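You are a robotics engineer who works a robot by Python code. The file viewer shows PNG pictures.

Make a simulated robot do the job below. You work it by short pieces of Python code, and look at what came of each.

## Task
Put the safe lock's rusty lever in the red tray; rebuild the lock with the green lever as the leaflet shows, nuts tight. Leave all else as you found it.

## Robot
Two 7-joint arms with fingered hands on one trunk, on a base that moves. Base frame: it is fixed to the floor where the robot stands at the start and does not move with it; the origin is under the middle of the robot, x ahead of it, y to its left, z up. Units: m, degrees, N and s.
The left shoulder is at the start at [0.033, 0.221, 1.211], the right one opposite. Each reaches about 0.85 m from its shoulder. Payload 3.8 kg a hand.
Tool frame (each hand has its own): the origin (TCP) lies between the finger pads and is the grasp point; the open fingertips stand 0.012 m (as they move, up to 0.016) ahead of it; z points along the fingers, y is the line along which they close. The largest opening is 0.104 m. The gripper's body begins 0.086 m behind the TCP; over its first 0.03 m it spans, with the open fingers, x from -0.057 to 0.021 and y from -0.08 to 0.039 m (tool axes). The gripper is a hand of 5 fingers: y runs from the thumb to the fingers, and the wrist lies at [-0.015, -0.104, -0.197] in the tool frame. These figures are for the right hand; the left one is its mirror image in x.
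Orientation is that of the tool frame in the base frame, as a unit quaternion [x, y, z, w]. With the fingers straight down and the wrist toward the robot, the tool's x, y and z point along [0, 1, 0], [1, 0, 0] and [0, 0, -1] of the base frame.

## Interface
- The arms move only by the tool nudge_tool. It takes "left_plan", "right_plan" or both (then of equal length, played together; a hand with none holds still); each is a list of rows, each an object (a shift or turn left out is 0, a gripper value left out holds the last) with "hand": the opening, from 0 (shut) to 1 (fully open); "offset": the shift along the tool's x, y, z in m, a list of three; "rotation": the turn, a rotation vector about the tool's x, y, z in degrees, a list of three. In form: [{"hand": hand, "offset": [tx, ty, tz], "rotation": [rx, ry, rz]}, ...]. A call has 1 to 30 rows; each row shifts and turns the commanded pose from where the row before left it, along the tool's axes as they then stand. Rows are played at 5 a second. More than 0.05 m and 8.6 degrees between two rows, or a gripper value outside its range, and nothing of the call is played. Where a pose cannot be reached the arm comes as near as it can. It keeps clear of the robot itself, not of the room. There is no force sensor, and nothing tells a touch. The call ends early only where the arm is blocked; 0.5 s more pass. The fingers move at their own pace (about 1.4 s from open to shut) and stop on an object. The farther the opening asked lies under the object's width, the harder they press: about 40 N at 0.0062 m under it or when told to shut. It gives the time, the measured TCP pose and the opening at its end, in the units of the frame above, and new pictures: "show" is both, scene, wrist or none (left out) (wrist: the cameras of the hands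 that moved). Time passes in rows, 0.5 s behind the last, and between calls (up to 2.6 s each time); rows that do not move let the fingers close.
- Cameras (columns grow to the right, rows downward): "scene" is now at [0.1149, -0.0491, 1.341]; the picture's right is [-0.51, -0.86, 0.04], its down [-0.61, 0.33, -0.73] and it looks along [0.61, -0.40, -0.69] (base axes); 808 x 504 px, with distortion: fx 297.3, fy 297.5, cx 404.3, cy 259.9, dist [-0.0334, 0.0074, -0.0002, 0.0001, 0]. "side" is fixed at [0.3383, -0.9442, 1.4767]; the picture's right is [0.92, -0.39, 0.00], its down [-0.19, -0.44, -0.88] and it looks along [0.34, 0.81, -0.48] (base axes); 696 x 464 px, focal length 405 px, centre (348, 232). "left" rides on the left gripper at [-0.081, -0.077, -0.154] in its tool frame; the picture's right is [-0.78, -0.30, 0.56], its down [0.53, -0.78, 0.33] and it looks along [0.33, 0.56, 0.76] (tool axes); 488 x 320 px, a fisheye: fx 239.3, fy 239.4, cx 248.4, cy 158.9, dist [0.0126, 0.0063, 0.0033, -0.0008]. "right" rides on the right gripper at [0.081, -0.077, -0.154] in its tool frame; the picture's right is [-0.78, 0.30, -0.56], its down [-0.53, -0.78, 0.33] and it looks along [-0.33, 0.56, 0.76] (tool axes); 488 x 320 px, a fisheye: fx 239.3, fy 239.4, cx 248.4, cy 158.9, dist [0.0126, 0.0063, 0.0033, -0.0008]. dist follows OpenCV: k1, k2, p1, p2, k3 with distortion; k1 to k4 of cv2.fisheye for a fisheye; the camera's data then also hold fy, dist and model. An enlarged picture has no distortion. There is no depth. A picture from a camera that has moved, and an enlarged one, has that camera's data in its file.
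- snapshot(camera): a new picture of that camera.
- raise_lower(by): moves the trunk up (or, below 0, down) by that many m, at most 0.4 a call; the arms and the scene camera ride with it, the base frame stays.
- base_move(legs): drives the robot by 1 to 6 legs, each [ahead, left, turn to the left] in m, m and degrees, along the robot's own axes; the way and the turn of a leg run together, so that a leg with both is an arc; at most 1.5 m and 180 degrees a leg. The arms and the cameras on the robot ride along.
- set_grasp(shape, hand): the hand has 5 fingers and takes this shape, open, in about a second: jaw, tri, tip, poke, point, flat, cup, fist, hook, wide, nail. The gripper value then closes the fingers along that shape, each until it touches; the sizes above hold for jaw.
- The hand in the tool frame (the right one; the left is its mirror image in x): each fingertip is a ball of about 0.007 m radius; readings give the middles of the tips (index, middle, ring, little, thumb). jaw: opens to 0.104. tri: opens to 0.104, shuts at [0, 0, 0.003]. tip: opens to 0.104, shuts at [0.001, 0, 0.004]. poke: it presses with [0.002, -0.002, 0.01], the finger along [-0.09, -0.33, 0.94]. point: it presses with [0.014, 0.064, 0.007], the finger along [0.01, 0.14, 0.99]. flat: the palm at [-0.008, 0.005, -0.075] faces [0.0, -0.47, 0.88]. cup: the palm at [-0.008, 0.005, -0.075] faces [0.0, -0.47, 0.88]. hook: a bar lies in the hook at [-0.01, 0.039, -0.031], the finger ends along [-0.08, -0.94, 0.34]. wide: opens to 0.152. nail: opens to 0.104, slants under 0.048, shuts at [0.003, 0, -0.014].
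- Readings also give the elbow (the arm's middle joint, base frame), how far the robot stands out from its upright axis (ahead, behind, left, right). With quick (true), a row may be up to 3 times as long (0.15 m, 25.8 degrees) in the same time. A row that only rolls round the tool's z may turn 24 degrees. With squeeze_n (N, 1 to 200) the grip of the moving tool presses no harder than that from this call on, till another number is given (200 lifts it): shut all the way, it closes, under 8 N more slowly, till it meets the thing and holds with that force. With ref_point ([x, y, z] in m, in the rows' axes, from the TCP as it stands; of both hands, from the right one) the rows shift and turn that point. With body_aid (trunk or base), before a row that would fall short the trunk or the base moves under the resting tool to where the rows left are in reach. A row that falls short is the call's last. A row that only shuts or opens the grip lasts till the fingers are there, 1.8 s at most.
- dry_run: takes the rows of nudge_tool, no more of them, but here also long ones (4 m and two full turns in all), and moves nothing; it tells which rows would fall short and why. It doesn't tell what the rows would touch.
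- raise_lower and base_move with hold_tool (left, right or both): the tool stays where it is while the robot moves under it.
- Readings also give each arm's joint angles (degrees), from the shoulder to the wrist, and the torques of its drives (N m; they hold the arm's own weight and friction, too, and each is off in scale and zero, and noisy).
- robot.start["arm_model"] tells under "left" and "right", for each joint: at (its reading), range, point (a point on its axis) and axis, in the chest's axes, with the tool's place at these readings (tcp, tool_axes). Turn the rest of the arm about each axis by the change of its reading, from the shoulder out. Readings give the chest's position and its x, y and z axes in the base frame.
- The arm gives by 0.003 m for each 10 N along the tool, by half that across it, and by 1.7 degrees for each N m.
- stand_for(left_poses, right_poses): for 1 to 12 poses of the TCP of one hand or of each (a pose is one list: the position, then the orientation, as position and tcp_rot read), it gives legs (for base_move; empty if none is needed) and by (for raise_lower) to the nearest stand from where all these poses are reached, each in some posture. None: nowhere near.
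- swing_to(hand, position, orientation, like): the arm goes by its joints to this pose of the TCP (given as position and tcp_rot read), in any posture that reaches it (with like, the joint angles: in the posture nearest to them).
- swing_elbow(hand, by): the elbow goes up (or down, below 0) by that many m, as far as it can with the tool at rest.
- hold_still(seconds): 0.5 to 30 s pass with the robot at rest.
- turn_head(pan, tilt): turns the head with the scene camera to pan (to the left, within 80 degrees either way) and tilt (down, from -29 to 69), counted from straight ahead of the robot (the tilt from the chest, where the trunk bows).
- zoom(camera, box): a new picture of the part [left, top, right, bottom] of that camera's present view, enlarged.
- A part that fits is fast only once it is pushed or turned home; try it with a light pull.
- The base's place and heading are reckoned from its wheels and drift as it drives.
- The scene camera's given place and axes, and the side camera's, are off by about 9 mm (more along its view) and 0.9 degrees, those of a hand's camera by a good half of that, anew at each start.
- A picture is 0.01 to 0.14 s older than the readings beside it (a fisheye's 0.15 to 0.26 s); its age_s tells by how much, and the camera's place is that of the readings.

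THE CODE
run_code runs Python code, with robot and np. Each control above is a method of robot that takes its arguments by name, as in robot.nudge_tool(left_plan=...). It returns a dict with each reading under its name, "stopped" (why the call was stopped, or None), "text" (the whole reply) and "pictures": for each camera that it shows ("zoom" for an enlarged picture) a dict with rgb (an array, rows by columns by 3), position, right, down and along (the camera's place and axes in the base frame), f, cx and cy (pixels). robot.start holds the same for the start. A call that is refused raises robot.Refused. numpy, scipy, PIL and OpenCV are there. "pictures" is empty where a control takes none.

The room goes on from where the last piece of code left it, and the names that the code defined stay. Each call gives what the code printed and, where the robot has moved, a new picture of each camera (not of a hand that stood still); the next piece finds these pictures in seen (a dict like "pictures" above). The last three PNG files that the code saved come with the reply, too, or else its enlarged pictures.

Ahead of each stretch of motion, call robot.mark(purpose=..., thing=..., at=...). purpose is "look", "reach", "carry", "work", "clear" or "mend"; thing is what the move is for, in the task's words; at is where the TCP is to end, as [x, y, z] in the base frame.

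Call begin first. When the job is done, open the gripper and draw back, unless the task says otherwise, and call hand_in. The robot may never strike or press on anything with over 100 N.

Request:
begin()

```text
The code runs in /workdir/runs/start0.
time: 0.0
left_position: [0.5077, -0.014, 0.9931]
left_tcp_rot: [0.707, 0.707, -0.001, -0.001]
left_gripper_width: 0.1038
left_shape: jaw
left_fingertips: [[-0.0061, 0.0579, 0.0031], [0.0102, 0.0586, 0.0043], [0.0278, 0.0598, 0.0], [0.043, 0.0573, -0.0192], [0.0001, -0.0584, 0.0016]]
left_joint angles: [49.8, 7.6, -46.0, 103.3, 11.5, -103.4, 48.1]
left_joint torques: [11.58, -2.51, 6.65, 4.58, -0.77, 0.51, -0.01]
left_elbow: [0.2543, 0.24, 1.0186]
right_position: [0.2771, -0.4127, 0.968]
right_tcp_rot: [0.707, 0.707, 0.0, 0.0]
right_gripper_width: 0.1033
right_shape: jaw
right_fingertips: [[0.0062, 0.0579, 0.0033], [-0.0108, 0.0586, 0.0045], [-0.0281, 0.0581, -0.0011], [-0.0438, 0.0571, -0.0189], [0.0008, -0.0589, 0.0018]]
right_joint angles: [27.2, 143.1, -63.5, 143.4, 42.1, -3.3, 68.9]
right_joint torques: [0.86, 9.37, 3.63, -1.58, 0.0, 0.48, 0.12]
right_elbow: [-0.0366, -0.4196, 1.4172]
trunk travel left (down, up): [-0.285, 0.171]
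robot x, y, heading: [-0.0012, 0.0046, 0.0]
stands out: [0.584, 0.316, 0.305, 0.48]
chest position: [-0.0068, -0.001, 1.2129]
chest axes: [[0.9969, 0.0, -0.0787], [0.0, 1.0, 0.0001], [0.0787, -0.0001, 0.9969]]
head pan, tilt: [-31.0, 39.6]
at 0 s; pictures: scene, right, left, side
```

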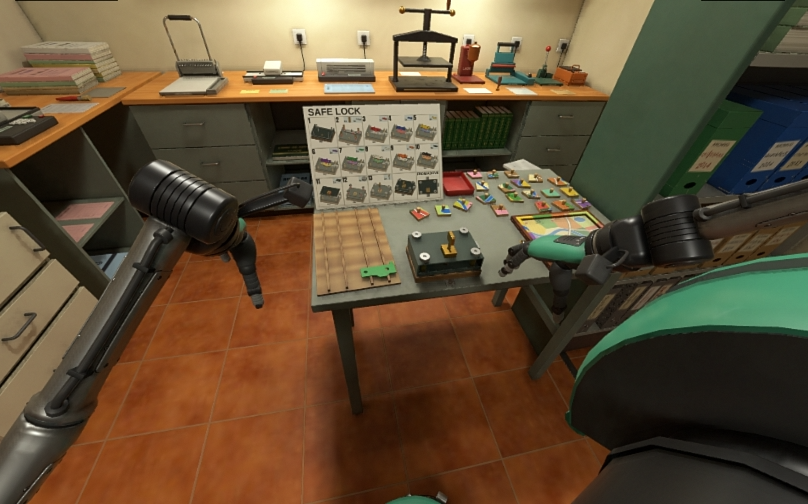

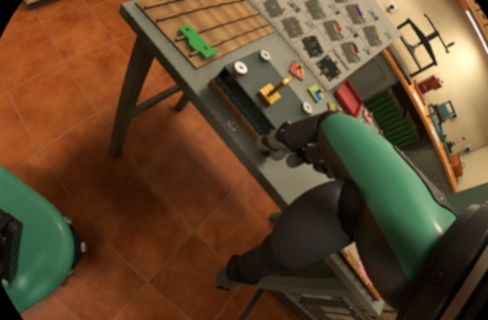

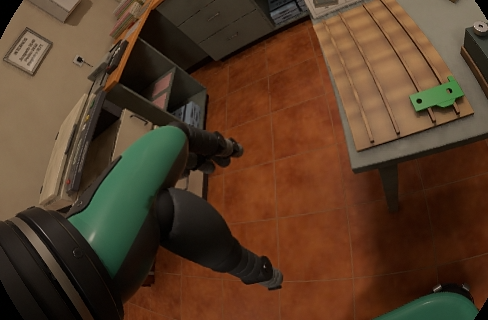

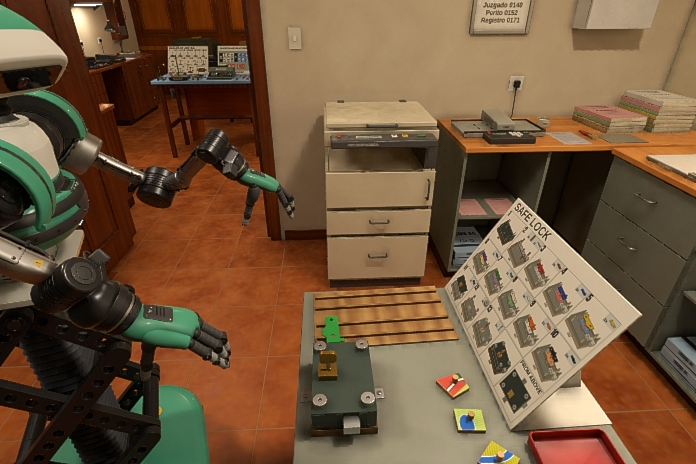

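```python
from PIL import Image
import os
print(os.getcwd())
print(robot.start.keys())
r=robot.zoom(camera="scene",box=[295,95,455,215])
z=r['pictures']['zoom']; print(z['rgb'].shape, {k:v for k,v in z.items() if k!='rgb'})
Image.fromarray(z['rgb']).save('leaf.png')
r=robot.zoom(camera="scene",box=[385,210,505,300])
Image.fromarray(r['pictures']['zoom']['rgb']).save('lock.png')
r=robot.zoom(camera="side",box=[280,320,420,450])
Image.fromarray(r['pictures']['zoom']['rgb']).save('lock2.png')
print(robot.start['arm_model'])
```

```text
/workdir/runs/start0
dict_keys(['stopped', 'text', 'time', 'left_position', 'left_tcp_rot', 'left_gripper_width', 'left_shape', 'left_fingertips', 'left_joint angles', 'left_joint torques', 'left_elbow', 'right_position', 'right_tcp_rot', 'right_gripper_width', 'right_shape', 'right_fingertips', 'right_joint angles', 'right_joint torques', 'right_elbow', 'trunk travel left (down, up)', 'robot x, y, heading', 'stands out', 'chest position', 'chest axes', 'head pan, tilt', 'pictures', 'arm_model'])
(507, 808, 3) {'position': array([ 0.1149, -0.0491,  1.341 ]), 'right': array([-0.5133, -0.8572,  0.0405]), 'down': array([-0.6054,  0.3283, -0.7251]), 'along': array([ 0.6083, -0.3967, -0.6875]), 'f': 1234.0, 'cx': 527.5, 'cy': 693.0, 'age_s': 0.043}
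{'left': {'at': [49.75, 7.58, -45.97, 103.29, 11.49, -103.37, 48.09], 'range': [[-66.0, 170.0], [-23.0, 147.0], [-147.0, 147.0], [2.0, 144.0], [-164.0, 164.0], [-115.0, 115.0], [-172.0, 172.0]], 'point': [[0.0398, 0.1522, 0.0002], [0.0398, 0.2212, 0.0002], [0.1061, 0.2328, -0.0559], [0.2762, 0.2386, -0.1729], [0.3365, 0.1616, -0.1248], [0.4109, 0.0002, 0.0099], [0.4473, 0.0002, -0.0312]], 'axis': [[0.0, -1.0, 0.0001], [0.646, 0.0001, 0.7633], [-0.7567, -0.1318, 0.6404], [-0.3945, -0.689, -0.608], [-0.3335, 0.7239, -0.604], [-0.5572, -0.6681, -0.4931], [-0.6627, 0.0, 0.7489]], 'slides': [False, False, False, False, False, False, False], 'tcp': [0.5305, -0.0148, -0.1785], 'tool_axes': [[-0.0001, 1.0, -0.0001], [0.9969, 0.0002, 0.0786], [0.0786, -0.0001, -0.9969]]}, 'right': {'at': [27.22, 143.11, -63.46, 143.35, 42.14, -3.32, 68.88], 'range': [[-66.0, 170.0], [-23.0, 147.0], [-147.0, 147.0], [2.0, 144.0], [-164.0, 164.0], [-115.0, 115.0], [-172.0, 172.0]], 'point': [[0.0398, -0.152, 0.0003], [0.0398, -0.221, 0.0003], [0.0077, -0.2736, 0.0626], [-0.048, -0.4174, 0.1999], [0.0319, -0.4393, 0.129], [0.1829, -0.4271, -0.0346], [0.2194, -0.4271, -0.0758]], 'axis': [[0.0, -1.0, 0.0001], [-0.8892, 0.0, -0.4575], [-0.3659, -0.6002, 0.7112], [0.6727, 0.3575, 0.6478], [0.6774, 0.0545, -0.7336], [0.6984, -0.3605, 0.6182], [0.6629, 0.0004, -0.7487]], 'slides': [False, False, False, False, False, False, False], 'tcp': [0.3026, -0.412, -0.223], 'tool_axes': [[-0.0002, 1.0, 0.0004], [0.9969, 0.0001, 0.0788], [0.0788, 0.0004, -0.9969]]}}
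at 0 s; pictures: leaf.png, lock.png, lock2.png
```

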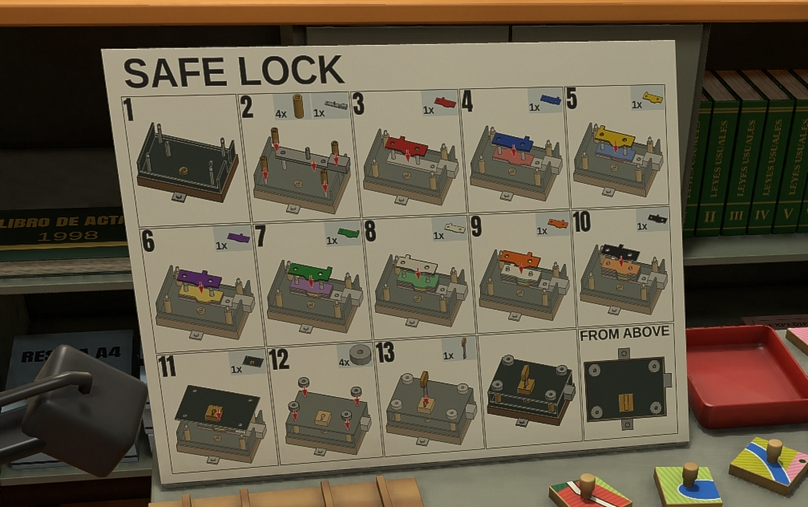

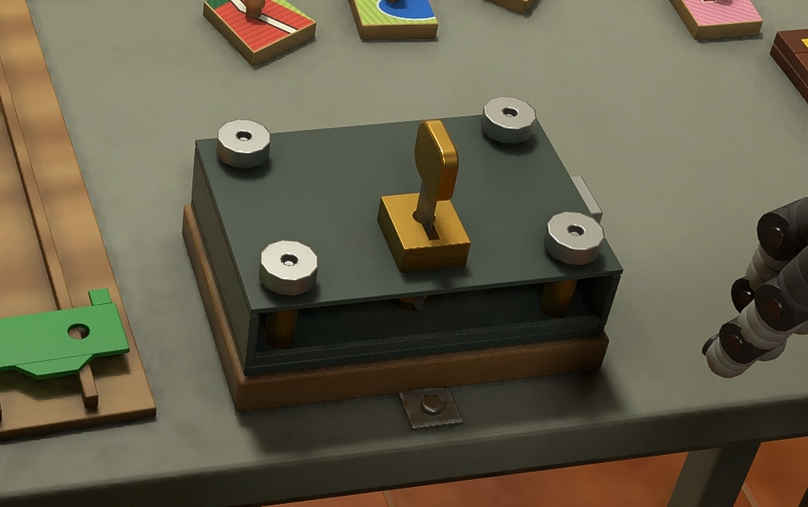

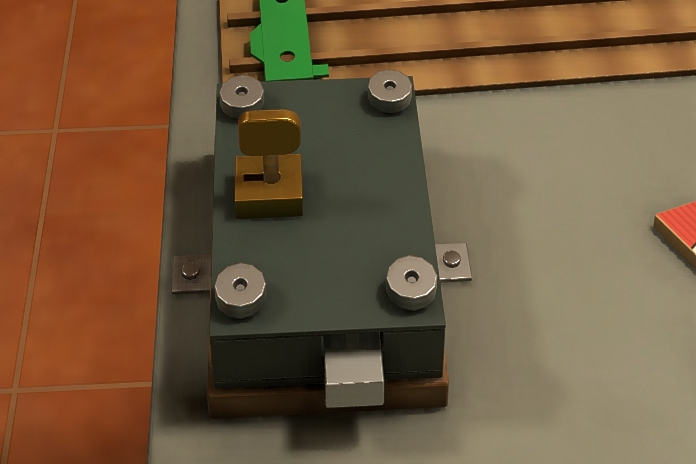

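```python
def Z(cam,box,name=None):
    r=robot.zoom(camera=cam,box=box); z=r['pictures']['zoom']
    if name: Image.fromarray(z['rgb']).save(name)
    return z
Z("scene",[305,110,385,160],'a.png');Z("scene",[365,110,445,160],'b.png');Z("scene",[305,140,385,190],'c.png')
```

```text
at 0 s; pictures: a.png, b.png, c.png
```

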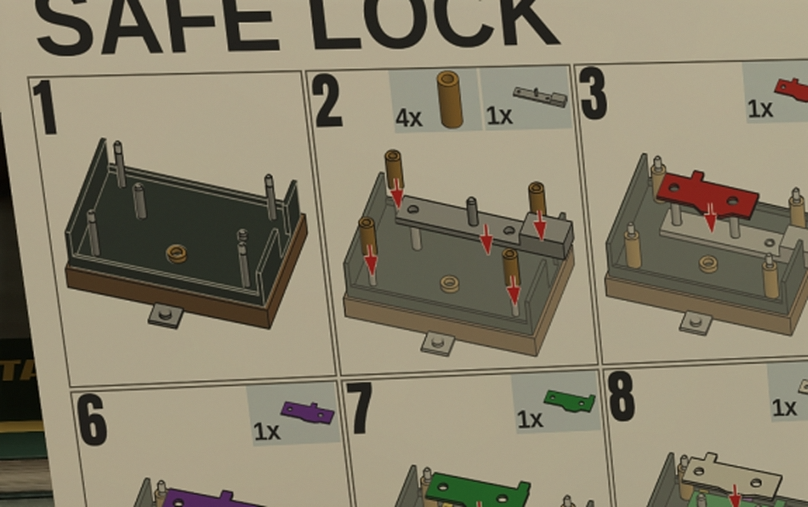

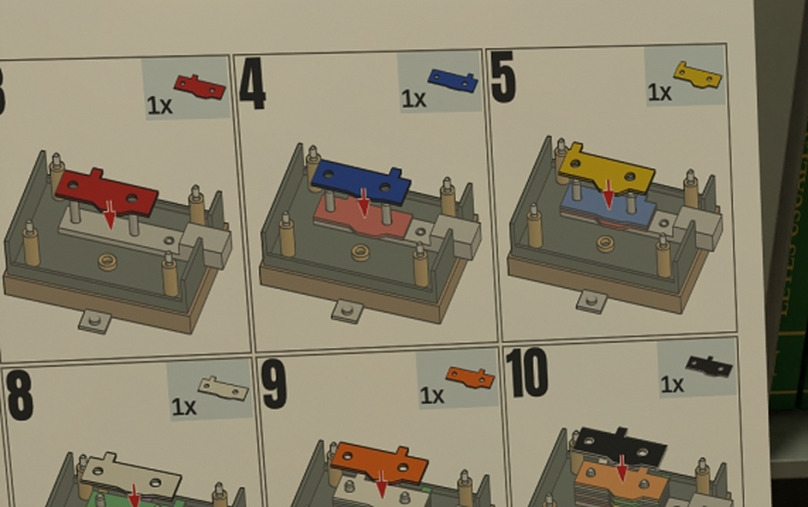

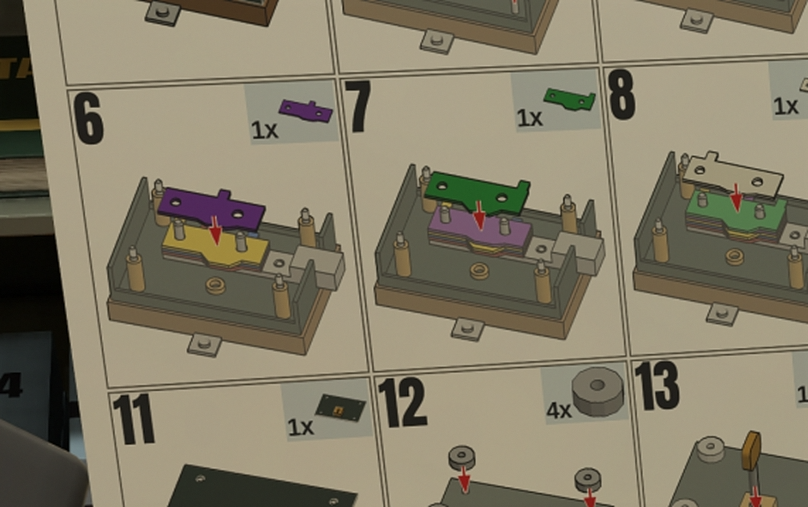

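```python
Z("scene",[365,138,445,188],'a.png');Z("scene",[310,165,390,215],'b.png');Z("scene",[370,160,450,210],'c.png')
```

```text
at 0 s; pictures: a.png, b.png, c.png
```

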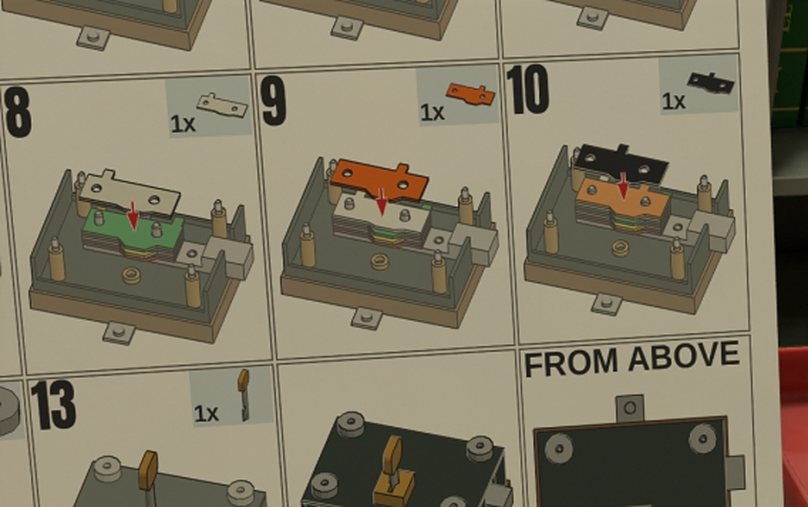

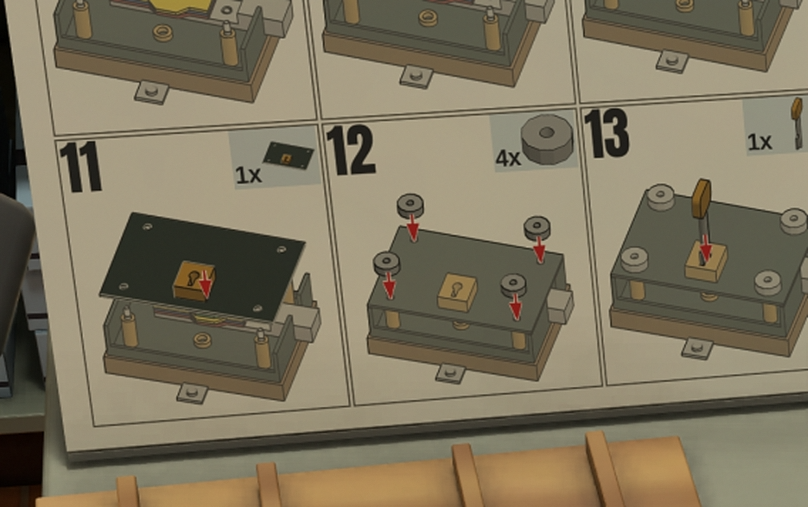

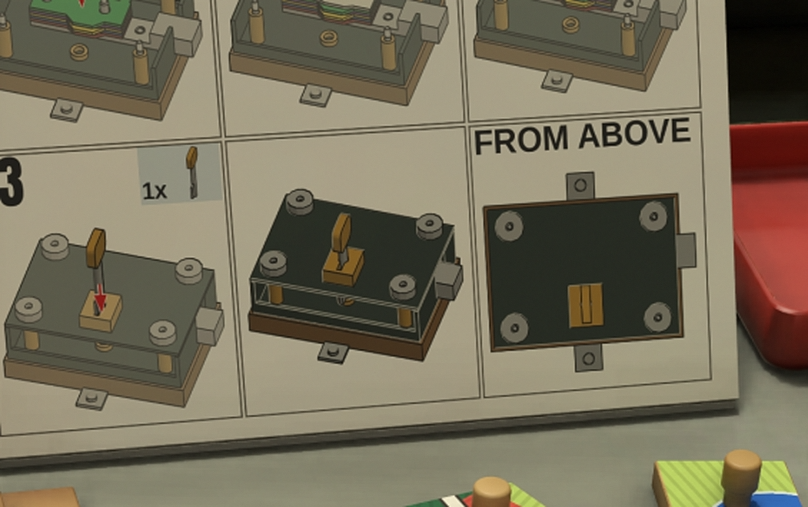

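```python
Z("scene",[300,195,440,305],'a.png');Z("scene",[410,150,620,290],'b.png');Z("side",[290,270,480,400],'c.png')
for k,v in robot.start['pictures'].items(): print(k,{a:b for a,b in v.items() if a!='rgb'})
```

```text
scene {'position': array([ 0.1149, -0.0491,  1.341 ]), 'right': array([-0.5133, -0.8572,  0.0405]), 'down': array([-0.6054,  0.3283, -0.7251]), 'along': array([ 0.6083, -0.3967, -0.6875]), 'f': 297.3, 'cx': 404.3, 'cy': 259.9, 'fy': 297.5, 'dist': array([-0.0334,  0.0074, -0.0002,  0.0001,  0.    ]), 'model': 'radial', 'age_s': 0.043}
right {'position': array([ 0.2006, -0.3314,  1.121 ]), 'right': array([ 0.2954, -0.7765,  0.5566]), 'down': array([-0.7767, -0.5344, -0.3333]), 'along': array([ 0.5563, -0.3339, -0.7609]), 'f': 239.3, 'cx': 248.4, 'cy': 158.9, 'fy': 239.4, 'dist': array([ 0.0126,  0.0063,  0.0033, -0.0008]), 'model': 'fisheye', 'age_s': 0.17}
left {'position': array([ 0.4306, -0.0971,  1.1474]), 'right': array([-0.2956, -0.7765, -0.5565]), 'down': array([-0.7767,  0.5345, -0.3333]), 'along': array([ 0.5562,  0.3337, -0.7611]), 'f': 239.3, 'cx': 248.4, 'cy': 158.9, 'fy': 239.4, 'dist': array([ 0.0126,  0.0063,  0.0033, -0.0008]), 'model': 'fisheye', 'age_s': 0.232}
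side {'position': array([ 0.3383, -0.9442,  1.4767]), 'right': array([ 0.9211, -0.3892,  0.    ]), 'down': array([-0.1861, -0.4404, -0.8783]), 'along': array([ 0.3419,  0.8091, -0.4781]), 'f': 404.9, 'cx': 348.0, 'cy': 232.0, 'age_s': 0.054}
at 0 s; pictures: a.png, b.png, c.png
```

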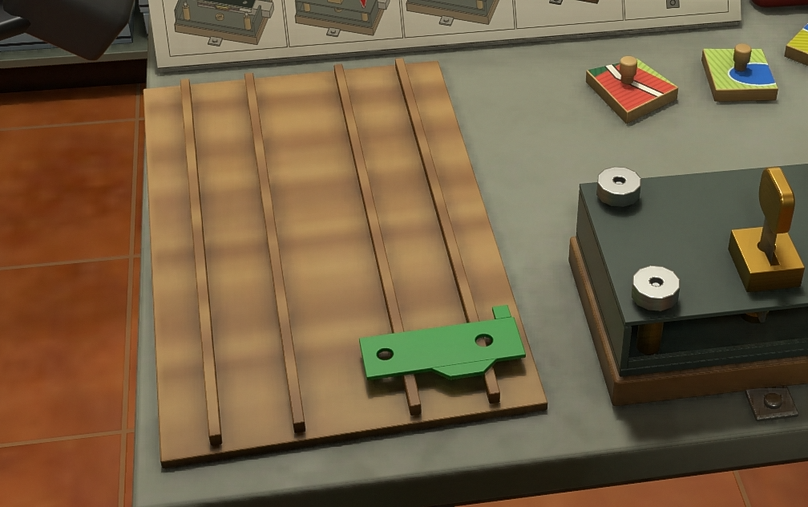

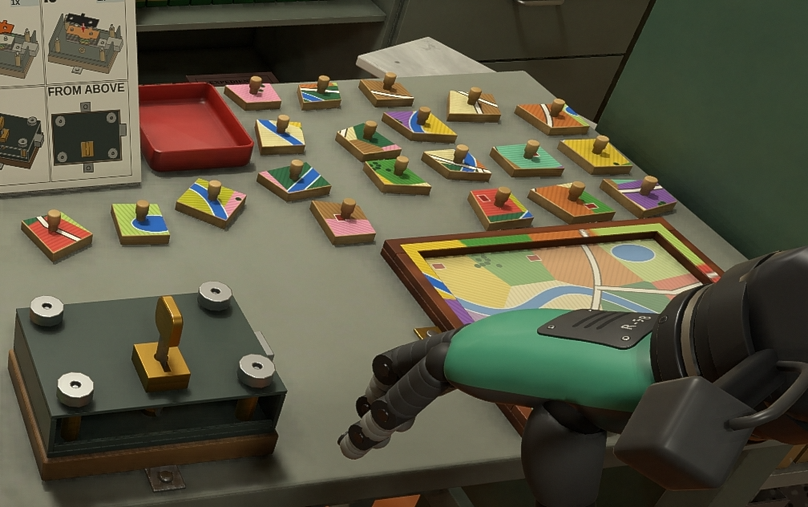

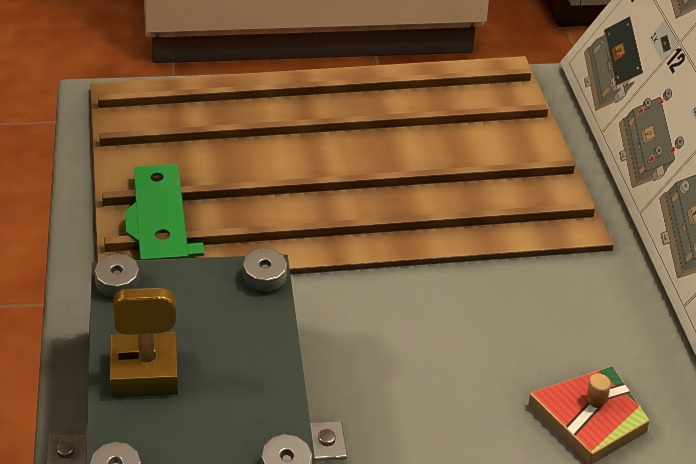

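```python
import cv2, pickle
from scipy.spatial.transform import Rotation as Rot
from scipy.optimize import least_squares
np.set_printoptions(precision=4,suppress=True,linewidth=150)
def camR(c): 
    M=np.array([c['right'],c['down'],c['along']],float)
    u,s,vt=np.linalg.svd(M); return u@vt
def proj(c,P):
    P=np.atleast_2d(np.array(P,float)); Q=(P-c['position'])@camR(c).T
    x=Q[:,0]/Q[:,2]; y=Q[:,1]/Q[:,2]
    m=c.get('model'); fy=c.get('fy',c['f'])
    if m=='radial':
        k1,k2,p1,p2,k3=c['dist']; r2=x*x+y*y; s=1+k1*r2+k2*r2**2+k3*r2**3
        x,y=x*s+2*p1*x*y+p2*(r2+2*x*x), y*s+p1*(r2+2*y*y)+2*p2*x*y
    elif m=='fisheye':
        k=c['dist']; rr=np.hypot(Q[:,0],Q[:,1]); th=np.arctan2(rr,Q[:,2]); td=th*(1+k[0]*th**2+k[1]*th**4+k[2]*th**6+k[3]*th**8)
        x,y=Q[:,0]/rr*td,Q[:,1]/rr*td
    return np.stack([c['f']*x+c['cx'],fy*y+c['cy']],1)
def ray(c,uv):
    K=np.array([[c['f'],0,c['cx']],[0,c.get('fy',c['f']),c['cy']],[0,0,1]],float)
    p=np.array(uv,float).reshape(1,1,2); m=c.get('model')
    if m=='radial': n=cv2.undistortPoints(p,K,np.array(c['dist'],float))[0,0]
    elif m=='fisheye': n=cv2.fisheye.undistortPoints(p,K,np.array(c['dist'],float))[0,0]
    else: n=np.array([(uv[0]-c['cx'])/c['f'],(uv[1]-c['cy'])/c['f']])
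    d=camR(c).T@np.array([n[0],n[1],1]); return d/np.linalg.norm(d)
def onz(c,uv,z):
    d=ray(c,uv); return c['position']+d*(z-c['position'][2])/d[2]
def tri(*obs):
    A=np.zeros((3,3));b=np.zeros(3)
    for c,uv in obs:
        d=ray(c,uv);M=np.eye(3)-np.outer(d,d);A+=M;b+=M@c['position']
    P=np.linalg.solve(A,b)
    e=[np.linalg.norm(np.cross(P-c['position'],ray(c,uv))) for c,uv in obs]
    return P,np.array(e)
zs1=Z("scene",[395,220,495,285],'a.png'); zd1=Z("side",[290,335,410,440],'b.png'); zr1=Z("right",[195,35,335,150],'c.png')
for z in (zs1,zd1,zr1): print({a:b for a,b in z.items() if a!='rgb'},z['rgb'].shape)
```

```text
{'position': array([ 0.1149, -0.0491,  1.341 ]), 'right': array([-0.5133, -0.8572,  0.0405]), 'down': array([-0.6054,  0.3283, -0.7251]), 'along': array([ 0.6083, -0.3967, -0.6875]), 'f': 2313.0, 'cx': 85.9, 'cy': 310.9, 'age_s': 0.043} (507, 808, 3)
{'position': array([ 0.3383, -0.9442,  1.4767]), 'right': array([ 0.9211, -0.3892,  0.    ]), 'down': array([-0.1861, -0.4404, -0.8783]), 'along': array([ 0.3419,  0.8091, -0.4781]), 'f': 1789.5, 'cx': 339.2, 'cy': -455.2, 'age_s': 0.054} (464, 696, 3)
{'position': array([ 0.2006, -0.3314,  1.121 ]), 'right': array([ 0.2954, -0.7765,  0.5566]), 'down': array([-0.7767, -0.5344, -0.3333]), 'along': array([ 0.5563, -0.3339, -0.7609]), 'f': 734.3, 'cx': 182.6, 'cy': 475.7, 'age_s': 0.17} (488, 488, 3)
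at 0 s; pictures: a.png, b.png, c.png
```

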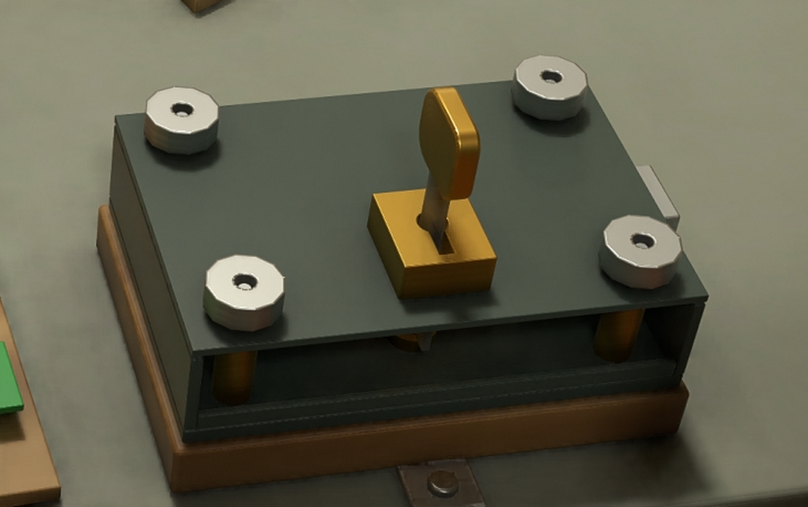

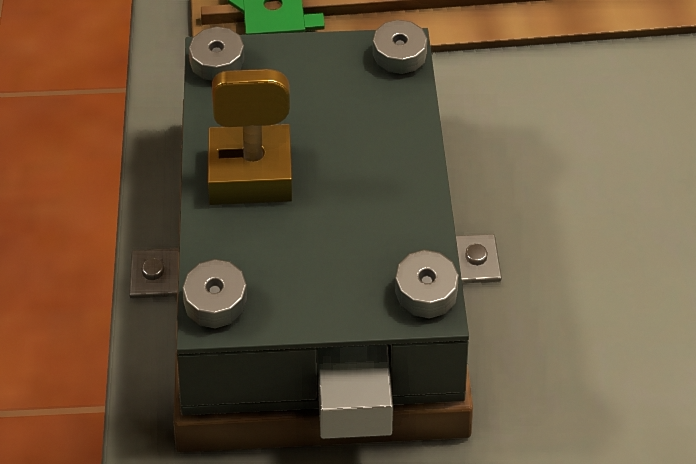

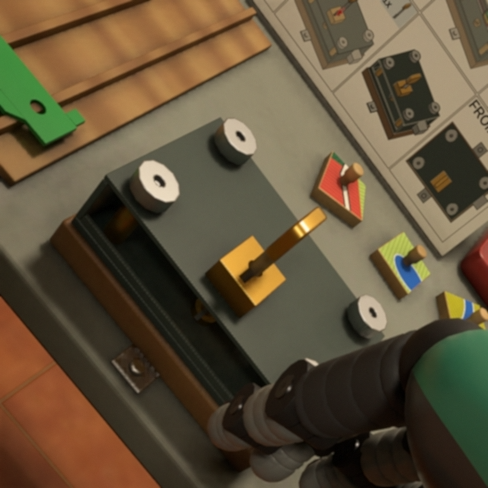

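```python
pts={'nFL':[(245,281),(216,46),(158,180)],'nBL':[(182,109),(400,39),(239,136)],'nBR':[(550,76),(427,276),(371,314)],'nFR':[(642,240),(214,286),None],
'cFL':[(192,351),(186,36),(106,176)],'cBL':[(115,116),(428,29),(222,117)],'cFR':[(707,295),(177,349),None],'bolt':[(443,482),(152,266),(138,367)],
'escFL':[(404,265),(209,127),(208,270)],'escFR':[(496,258),(208,180),(254,306)],'escBL':[(372,194),(291,124),(252,237)]}
for k,v in pts.items():
    o=[(c,p) for c,p in zip((zs1,zd1,zr1),v) if p]
    P,e=tri(*o); s=f"{k} all {P} {e}"
    P,e=tri(*o[:2]); s+=f" | sd {P} {e}"
    if len(o)>2:
        P,e=tri(o[0],o[2]); s+=f" | sr {P} {e}"
    print(s)
```

```text
nFL all [ 0.5184 -0.3642  0.8817] [0.0064 0.0063 0.0016] | sd [ 0.5184 -0.3629  0.881 ] [0.0063 0.0063] | sr [ 0.5121 -0.3637  0.8835] [0.0032 0.0032]
nBL all [ 0.5977 -0.3924  0.8811] [0.0071 0.0064 0.0014] | sd [ 0.5978 -0.3915  0.8801] [0.0067 0.0067] | sr [ 0.5872 -0.3902  0.8853] [0.0033 0.0033]
nBR all [ 0.555  -0.5126  0.8793] [0.0059 0.0054 0.0025] | sd [ 0.5555 -0.511   0.8776] [0.0054 0.0054] | sr [ 0.5469 -0.509   0.8829] [0.0034 0.0034]
nFR all [ 0.476  -0.4823  0.8783] [0.0048 0.0048] | sd [ 0.476  -0.4823  0.8783] [0.0048 0.0048]
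cFL all [ 0.5108 -0.3419  0.8697] [0.0064 0.007  0.0023] | sd [ 0.5109 -0.3401  0.8694] [0.0066 0.0066] | sr [ 0.5069 -0.3428  0.869 ] [0.0032 0.0032]
cBL all [ 0.618  -0.3804  0.8694] [0.0078 0.0062 0.0024] | sd [ 0.6181 -0.3793  0.8676] [0.0069 0.0069] | sr [ 0.6073 -0.3784  0.8738] [0.0043 0.0043]
cFR all [ 0.456  -0.4945  0.866 ] [0.0047 0.0047] | sd [ 0.456  -0.4945  0.866 ] [0.0047 0.0047]
bolt all [ 0.4687 -0.4137  0.8146] [0.0058 0.0059 0.0029] | sd [ 0.4689 -0.4115  0.8134] [0.0056 0.0056] | sr [ 0.4678 -0.4158  0.8112] [0.0035 0.0035]
escFL all [ 0.4987 -0.409   0.8799] [0.0034 0.0079 0.0046] | sd [ 0.4997 -0.4079  0.8822] [0.0056 0.0056] | sr [ 0.4969 -0.4113  0.8765] [0.0004 0.0004]
escFR all [ 0.4893 -0.4367  0.8827] [0.006  0.0062 0.0026] | sd [ 0.4896 -0.4347  0.8816] [0.0058 0.0058] | sr [ 0.4849 -0.4367  0.883 ] [0.0034 0.0034]
escBL all [ 0.5324 -0.4217  0.8822] [0.0066 0.0065 0.0025] | sd [ 0.5327 -0.4198  0.8811] [0.0063 0.0063] | sr [ 0.5264 -0.421   0.8836] [0.0036 0.0036]
at 0 s; pictures: none, as the robot has not moved
```

```python
import time
S0=robot.start['pictures']
sc=S0['scene']
for n,uv in dict(tabFL=(312,305),tabBL=(313,213),boardFL=(316.5,295),boardFR=(400,283),boardBR=(379,207),boardBL=(313,211),trayFL=(446,195),trayFR=(474,194),trayBR=(463,170),puzFrameBL=(512,216),puzFrameF=(551,266),legfoot=(357,413),piece1=(420,217),piece2=(443,213),piece3=(463,208),piece4=(500,212),tabedge=(520,281)).items():
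    print(n,onz(sc,uv,0.0 if n=='legfoot' else 0.812 if n[:4]!='tray' else 0.83))
AM=robot.start['arm_model']
def fk(hand,q):
    m=AM[hand]; R=np.eye(3); t=np.zeros(3); pts=[];axs=[]
    for i in range(7):
        a=np.array(m['axis'][i]);a=a/np.linalg.norm(a);p=np.array(m['point'][i])
        pts.append(R@p+t);axs.append(R@a)
        Ri=Rot.from_rotvec(a*np.radians(q[i]-m['at'][i])).as_matrix()
        t=R@(p-Ri@p)+t; R=R@Ri
    return R@np.array(m['tcp'])+t, R@np.array(m['tool_axes']).T, np.array(pts),np.array(axs)
def ik(hand,P,Rm,q0,margin=4,it=60):
    m=AM[hand]; lo=np.array(m['range'])[:,0]+margin; hi=np.array(m['range'])[:,1]-margin
    q=np.clip(np.array(q0,float),lo,hi); mid=(lo+hi)/2
    for k in range(it):
        p,R,pts,axs=fk(hand,q)
        e=np.r_[P-p,0.3*Rot.from_matrix(Rm@R.T).as_rotvec()]
        J=np.vstack([np.cross(axs,p-pts).T,0.3*axs.T])
        free=np.ones(7,bool)
        for _ in range(3):
            Jf=J*free; dq=Jf.T@np.linalg.solve(Jf@Jf.T+1e-4*np.eye(6),e)
            bad=((q>=hi-1e-6)&(dq>0))|((q<=lo+1e-6)&(dq<0))
            if not (bad&free).any(): break
            free&=~bad
        dq=np.degrees(dq); s=np.abs(dq).max()
        if s>15: dq*=15/s
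        q=np.clip(q+dq,lo,hi)
        if np.linalg.norm(e)<2e-4: break
    return q,np.linalg.norm(e)
def Rdown(yaw):
    return Rot.from_euler('z',yaw,degrees=True).as_matrix()@np.array([[0,1,0],[1,0,0],[0,0,-1.]])
print(fk('right',AM['right']['at'])[:2])
print(robot.start['text'][:1500])
```

```text
tabFL [ 0.5562 -0.101   0.812 ]
tabBL [ 0.8944 -0.2157  0.812 ]
boardFL [ 0.5788 -0.119   0.812 ]
boardFR [ 0.519  -0.3041  0.812 ]
boardBR [ 0.8303 -0.4089  0.812 ]
boardBL [ 0.9047 -0.2192  0.812 ]
trayFL [ 0.7677 -0.6242  0.83  ]
trayFR [ 0.73   -0.7128  0.83  ]
trayBR [ 0.8825 -0.7901  0.83  ]
puzFrameBL [ 0.5933 -0.7579  0.812 ]
puzFrameF [ 0.3789 -0.6818  0.812 ]
legfoot [ 0.586  -0.1598  0.    ]
piece1 [ 0.7239 -0.4949  0.812 ]
piece2 [ 0.7084 -0.5711  0.812 ]
piece3 [ 0.7012 -0.6461  0.812 ]
piece4 [ 0.6278 -0.7392  0.812 ]
tabedge [ 0.3813 -0.5673  0.812 ]
(array([ 0.3026, -0.412 , -0.223 ]), array([[-0.0002,  0.9969,  0.0788],
       [ 1.    ,  0.0001,  0.0004],
       [ 0.0004,  0.0788, -0.9969]]))
time: 0.0
left_position: [0.5077, -0.014, 0.9931]
left_tcp_rot: [0.707, 0.707, -0.001, -0.001]
left_gripper_width: 0.1038
left_shape: jaw
left_fingertips: [[-0.0061, 0.0579, 0.0031], [0.0102, 0.0586, 0.0043], [0.0278, 0.0598, 0.0], [0.043, 0.0573, -0.0192], [0.0001, -0.0584, 0.0016]]
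left_joint angles: [49.8, 7.6, -46.0, 103.3, 11.5, -103.4, 48.1]
left_joint torques: [11.58, -2.51, 6.65, 4.58, -0.77, 0.51, -0.01]
left_elbow: [0.2543, 0.24, 1.0186]
right_position: [0.2771, -0.4127, 0.968]
right_tcp_rot: [0.707, 0.707, 0.0, 0.0]
right_gripper_width: 0.1033
right_shape: jaw
right_fingertips: [[0.0062, 0.0579, 0.0033], [-0.0108, 0.0586, 0.0045], [-0.0281, 0.0581, -0.0011], [-0.0438, 0.0571, -0.0189], [0.0008, -0.0589, 0.0018]]
right_joint angles: [27.2, 143.1, -63.5, 143.4, 42.1, -3.3, 68.9]
right_joint torques: [0.86, 9.37, 3.63, -1.58, 0.0, 0.48, 0.12]
right_elbow: [-0.0366, -0.4196, 1.4172]
trunk travel left (down, up): [-0.285, 0.171]
robot x, y, heading: [-0.0012, 0.0046, 0.0]
stands out: [0.584, 0.316, 0.305, 0.48]
chest position: [-0.0068, -0.001, 1.2129]
chest axes: [[0.9969, 0.0, -0.0787], [0.0, 1.0, 0.0001], [0.0787, -0.0001, 0.9969]]
head pan, tilt: [-31.0, 39.6]
at 0 s; pictures: none, as the robot has not moved
```

```python
CH=np.array(robot.start['chest axes']).T  # columns = axes
def yawrange(hand,Prel,q0=None,step=10):
    P=CH.T@np.array(Prel)
    q0=q0 if q0 is not None else AM[hand]['at']
    q,e=ik(hand,P,CH.T@Rdown(40 if hand=='right' else -40),q0,it=200)
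    if e>1e-3: return None
    out=[]
    for sg in (-1,1):
        qq=q.copy(); y=40 if hand=='right' else -40
        for k in range(30):
            q2,e=ik(hand,P,CH.T@Rdown(y+sg*step),qq,it=25)
            if e>1e-3 or np.abs(q2-qq).max()>45: break
            y+=sg*step;qq=q2
        out.append(y)
    return out
t0=time.time()
for z in (-0.25,-0.33,-0.42):
  print('z',z)
  for x in (0.33,0.4,0.47,0.54):
    print(x,[ (y,yawrange('right',[x,y,z],[40,70,-60,100,0,-30,0])) for y in (-0.35,-0.22,-0.1,0.05)])
print(time.time()-t0)
```

```text
z -0.25
0.33 [(-0.35, [20, 210]), (-0.22, None), (-0.1, None), (0.05, [-70, 260])]
0.4 [(-0.35, [-120, 200]), (-0.22, [20, 220]), (-0.1, [-80, 240]), (0.05, [-90, 240])]
0.47 [(-0.35, [-130, 190]), (-0.22, [-120, 210]), (-0.1, [-110, 220]), (0.05, [-100, 190])]
0.54 [(-0.35, [-160, 140]), (-0.22, [-140, 180]), (-0.1, [-130, 170]), (0.05, [-80, 130])]
z -0.33
0.33 [(-0.35, [0, 210]), (-0.22, None), (-0.1, None), (0.05, [-40, 260])]
0.4 [(-0.35, [-120, 200]), (-0.22, [-90, 220]), (-0.1, [-80, 240]), (0.05, [-40, 240])]
0.47 [(-0.35, [-130, 180]), (-0.22, [-110, 210]), (-0.1, [-100, 220]), (0.05, [-40, 180])]
0.54 [(-0.35, [-170, 120]), (-0.22, [-130, 180]), (-0.1, [-140, 150]), (0.05, [-70, 120])]
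z -0.42
0.33 [(-0.35, [40, 210]), (-0.22, [-90, 240]), (-0.1, [-80, 260]), (0.05, [-60, 250])]
0.4 [(-0.35, [-120, 190]), (-0.22, [-100, 220]), (-0.1, [-80, 230]), (0.05, [-60, 230])]
0.47 [(-0.35, [-140, 180]), (-0.22, [-120, 200]), (-0.1, [-90, 210]), (0.05, [-70, 150])]
0.54 [(-0.35, [-140, 100]), (-0.22, [-140, 130]), (-0.1, [-120, 130]), (0.05, [-60, 110])]
2.4470694065093994
at 0 s; pictures: none, as the robot has not moved
```

```python
H=-19.7; O=np.array([0.535,-0.437])
def L2W(a,l,z):
    h=np.radians(H); return np.array([O[0]+a*np.cos(h)-l*np.sin(h),O[1]+a*np.sin(h)+l*np.cos(h),z])
def W2L(P):
    h=np.radians(H); d=np.array(P)[:2]-O; return np.array([d[0]*np.cos(h)+d[1]*np.sin(h),-d[0]*np.sin(h)+d[1]*np.cos(h),P[2]])
def pose(a,l,z,yaw): return list(L2W(a,l,z))+list(Rot.from_matrix(Rdown(H+yaw)).as_quat())
for n,uv,zz in [('basefront',(412,497),0.25),('basefront',(412,497),0.15),('post',(537,377),0),('leg2',(497,305),0),('shelfside',(575,190),0.812),('shelfcorner',(610,215),0.812)]:
    P=onz(sc,uv,zz); print(n,P,W2L(P))
rp=[pose(-0.042,0.063,0.88,-30),pose(-0.042,0.063,0.88,120),pose(0.042,-0.063,0.88,-30),pose(0.042,-0.063,0.88,120),pose(-0.03,0.175,0.83,0),pose(0.15,0.175,0.83,0),pose(0,-0.19,0.83,0)]
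r=robot.stand_for(right_poses=rp,left_poses=[pose(-0.025,0,0.92,-90),pose(-0.025,0,1.02,-90)]); print(r['text'])
r=robot.stand_for(right_poses=rp+[pose(0.34,-0.15,0.85,0)],left_poses=[pose(-0.025,0,0.92,-90),pose(-0.025,0,1.02,-90)]); print(r['text'])
Z("scene",[480,120,808,420],'a.png');Z("side",[0,150,330,464],'b.png');Z("side",[480,350,696,464],'c.png')
```

```text
basefront [ 0.2028 -0.1795  0.25  ] [-0.3996  0.1304  0.25  ]
basefront [ 0.2108 -0.1915  0.15  ] [-0.3879  0.1219  0.15  ]
post [ 0.3047 -0.9632  0.    ] [-0.0395 -0.573   0.    ]
leg2 [ 0.722  -1.0996  0.    ] [ 0.3994 -0.5608  0.    ]
shelfside [ 0.6033 -1.0958  0.812 ] [ 0.2864 -0.5972  0.812 ]
shelfcorner [ 0.4435 -1.0618  0.812 ] [ 0.1245 -0.6191  0.812 ]
legs: [[0.225, -0.225, 0.0]]
by: 0.0
legs: [[0.225, -0.225, 0.0]]
by: 0.0
at 0 s; pictures: scene, side, a.png, b.png, c.png
```

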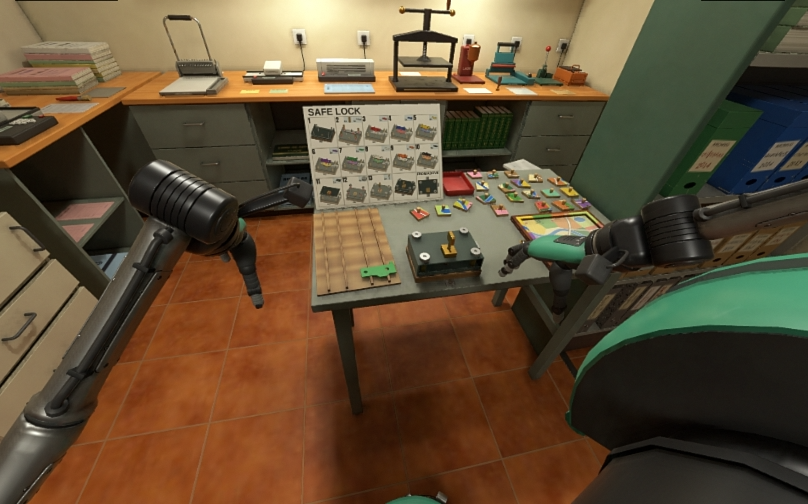

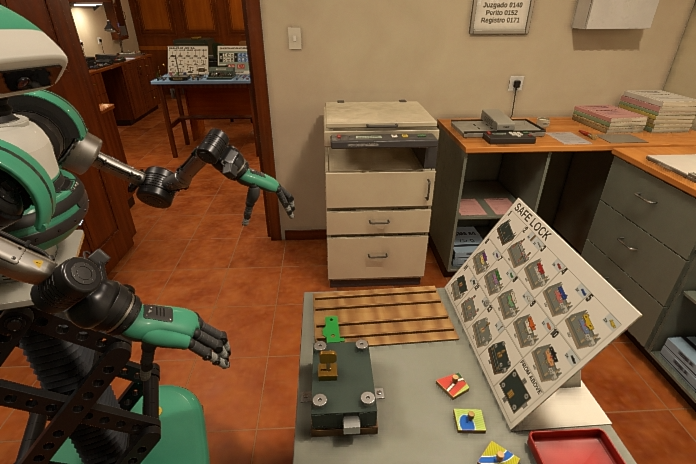

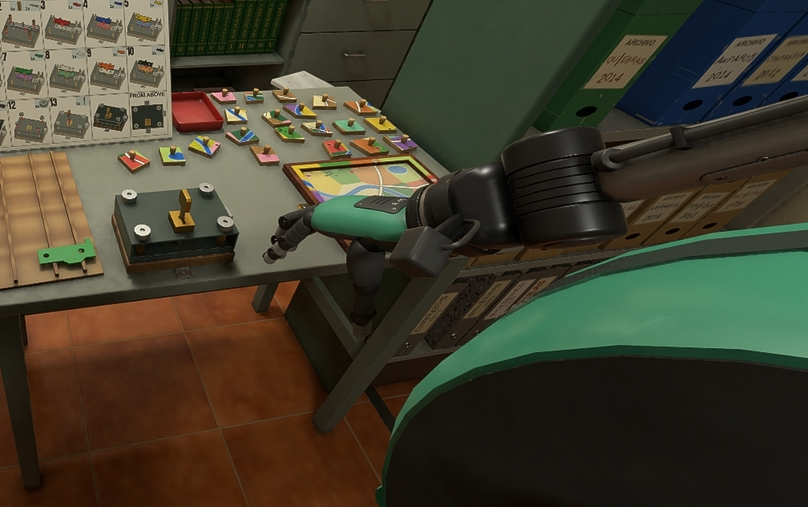

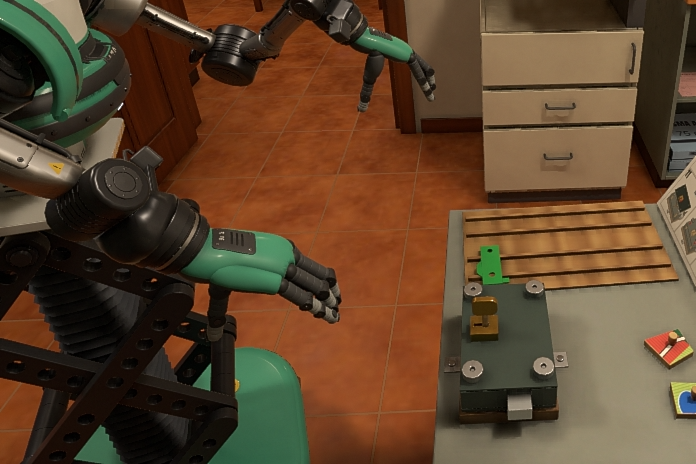

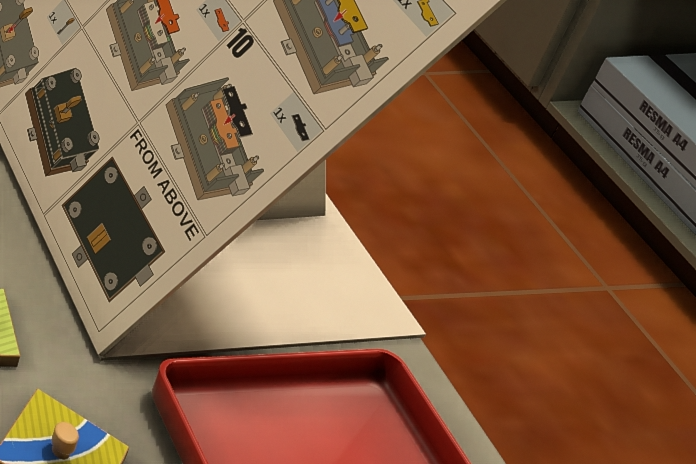

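```python
tgt=L2W(-0.43,0.14,0)[:2]; cur=np.array([-0.0012,0.0046]); d=tgt-cur; th=np.radians(H)
c,s=np.cos(-th/2),np.sin(-th/2); leg=np.array([c*d[0]-s*d[1],s*d[0]+c*d[1]])/(np.sin(th/2)/(th/2))
print(tgt,leg)
robot.mark(purpose="reach",thing="safe lock",at=[float(x) for x in L2W(-0.153,-0.273,0.968)])
r=robot.base_move(legs=[[float(leg[0]),float(leg[1]),H]]); print(r['text']); last=r
```

```text
[ 0.1774 -0.1602] [ 0.2051 -0.1325]
time: 2.4
left_position: [0.6593, -0.3417, 0.9949]
left_tcp_rot: [0.816, 0.578, 0.0, 0.0]
left_gripper_width: 0.1038
left_shape: jaw
left_fingertips: [[-0.0061, 0.0579, 0.0031], [0.0102, 0.0586, 0.0043], [0.0278, 0.0598, 0.0], [0.043, 0.0573, -0.0192], [0.0001, -0.0584, 0.0016]]
left_joint angles: [49.8, 7.6, -46.0, 103.3, 11.5, -103.4, 48.1]
left_joint torques: [11.34, -2.08, 6.71, 4.55, -0.79, 0.63, 0.06]
left_elbow: [0.5041, -0.0244, 1.0202]
right_position: [0.3103, -0.6403, 0.9685]
right_tcp_rot: [0.815, 0.579, 0.001, 0.001]
right_gripper_width: 0.1033
right_shape: jaw
right_fingertips: [[0.0062, 0.0579, 0.0033], [-0.0108, 0.0586, 0.0045], [-0.0281, 0.0581, -0.0011], [-0.0438, 0.0571, -0.0189], [0.0008, -0.0589, 0.0018]]
right_joint angles: [27.2, 143.0, -63.5, 143.3, 42.1, -3.4, 68.9]
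right_joint torques: [0.97, 8.55, 3.44, -1.6, -0.05, 0.36, 0.11]
right_elbow: [0.009, -0.5425, 1.4162]
trunk travel left (down, up): [-0.285, 0.171]
robot x, y, heading: [0.1841, -0.1602, -19.4]
stands out: [0.583, 0.373, 0.338, 0.479]
chest position: [0.1775, -0.1568, 1.2138]
chest axes: [[0.9411, -0.3292, -0.0774], [0.3302, 0.9439, -0.001], [0.0734, -0.0247, 0.997]]
head pan, tilt: [-31.0, 39.6]
at 2 s; pictures: scene, right, left, side
```

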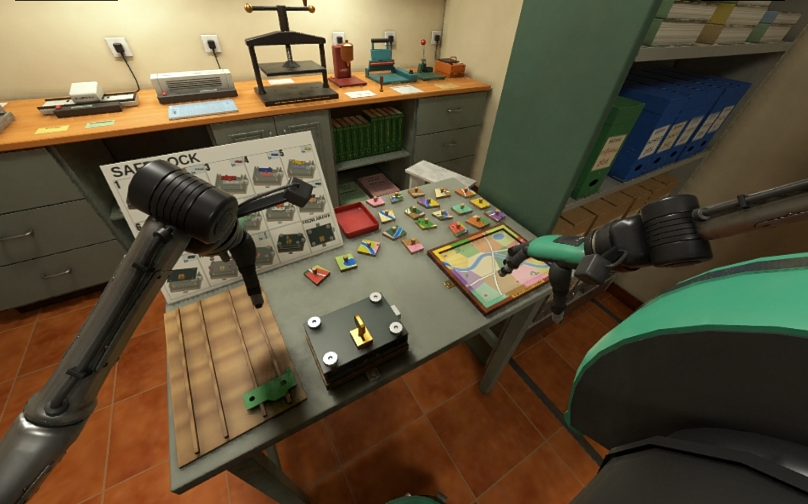

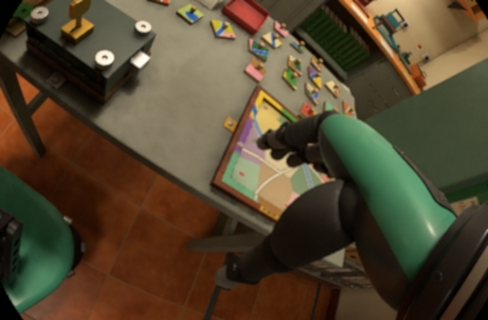

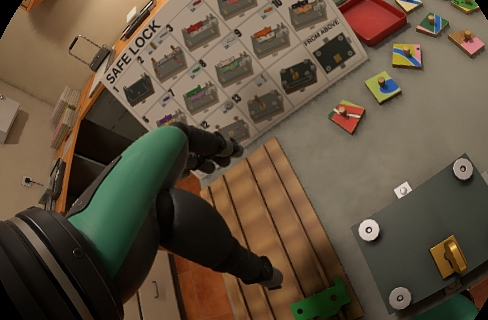

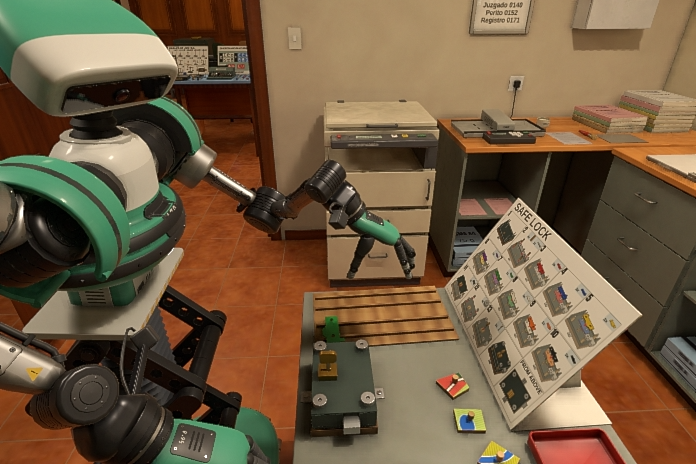

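```python
PIC={}
def ZZ(cam,box,key,save=True):
    z=robot.zoom(camera=cam,box=[int(round(b)) for b in box])['pictures']['zoom']; z['cam']=cam; PIC[key]=z
    if save: Image.fromarray(z['rgb']).save(key+'.png')
    return z
for k,v in seen.items(): v['cam']=k; PIC['f1_'+k]=v
ZZ("scene",[295,285,420,395],'s2');ZZ("left",[345,145,488,320],'l2');ZZ("right",[15,0,165,110],'r2')
zd1['cam']='side';PIC['d1']=zd1
for k in ('s2','l2','r2'): print({a:b for a,b in PIC[k].items() if a!='rgb'},PIC[k]['rgb'].shape)
```

```text
{'position': array([ 0.2761, -0.2434,  1.3413]), 'right': array([-0.7676, -0.6396,  0.0407]), 'down': array([-0.4623,  0.5086, -0.7264]), 'along': array([ 0.4439, -0.5764, -0.6861]), 'f': 1351.0, 'cx': 619.2, 'cy': -114.0, 'age_s': 0.024, 'cam': 'scene'} (507, 808, 3)
{'position': array([ 0.5582, -0.3925,  1.1471]), 'right': array([-0.5362, -0.6351, -0.5561]), 'down': array([-0.556 ,  0.7613, -0.3334]), 'along': array([ 0.6351,  0.1305, -0.7613]), 'f': 218.7, 'cx': 18.8, 'cy': 18.8, 'age_s': 0.245, 'cam': 'left'} (488, 488, 3)
{'position': array([ 0.2633, -0.5386,  1.1211]), 'right': array([ 0.0237, -0.8297,  0.5577]), 'down': array([-0.9097, -0.2492, -0.3323]), 'along': array([ 0.4146, -0.4994, -0.7607]), 'f': 253.0, 'cx': 542.3, 'cy': 542.3, 'age_s': 0.184, 'cam': 'right'} (488, 488, 3)
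at 2 s; pictures: s2.png, l2.png, r2.png
```

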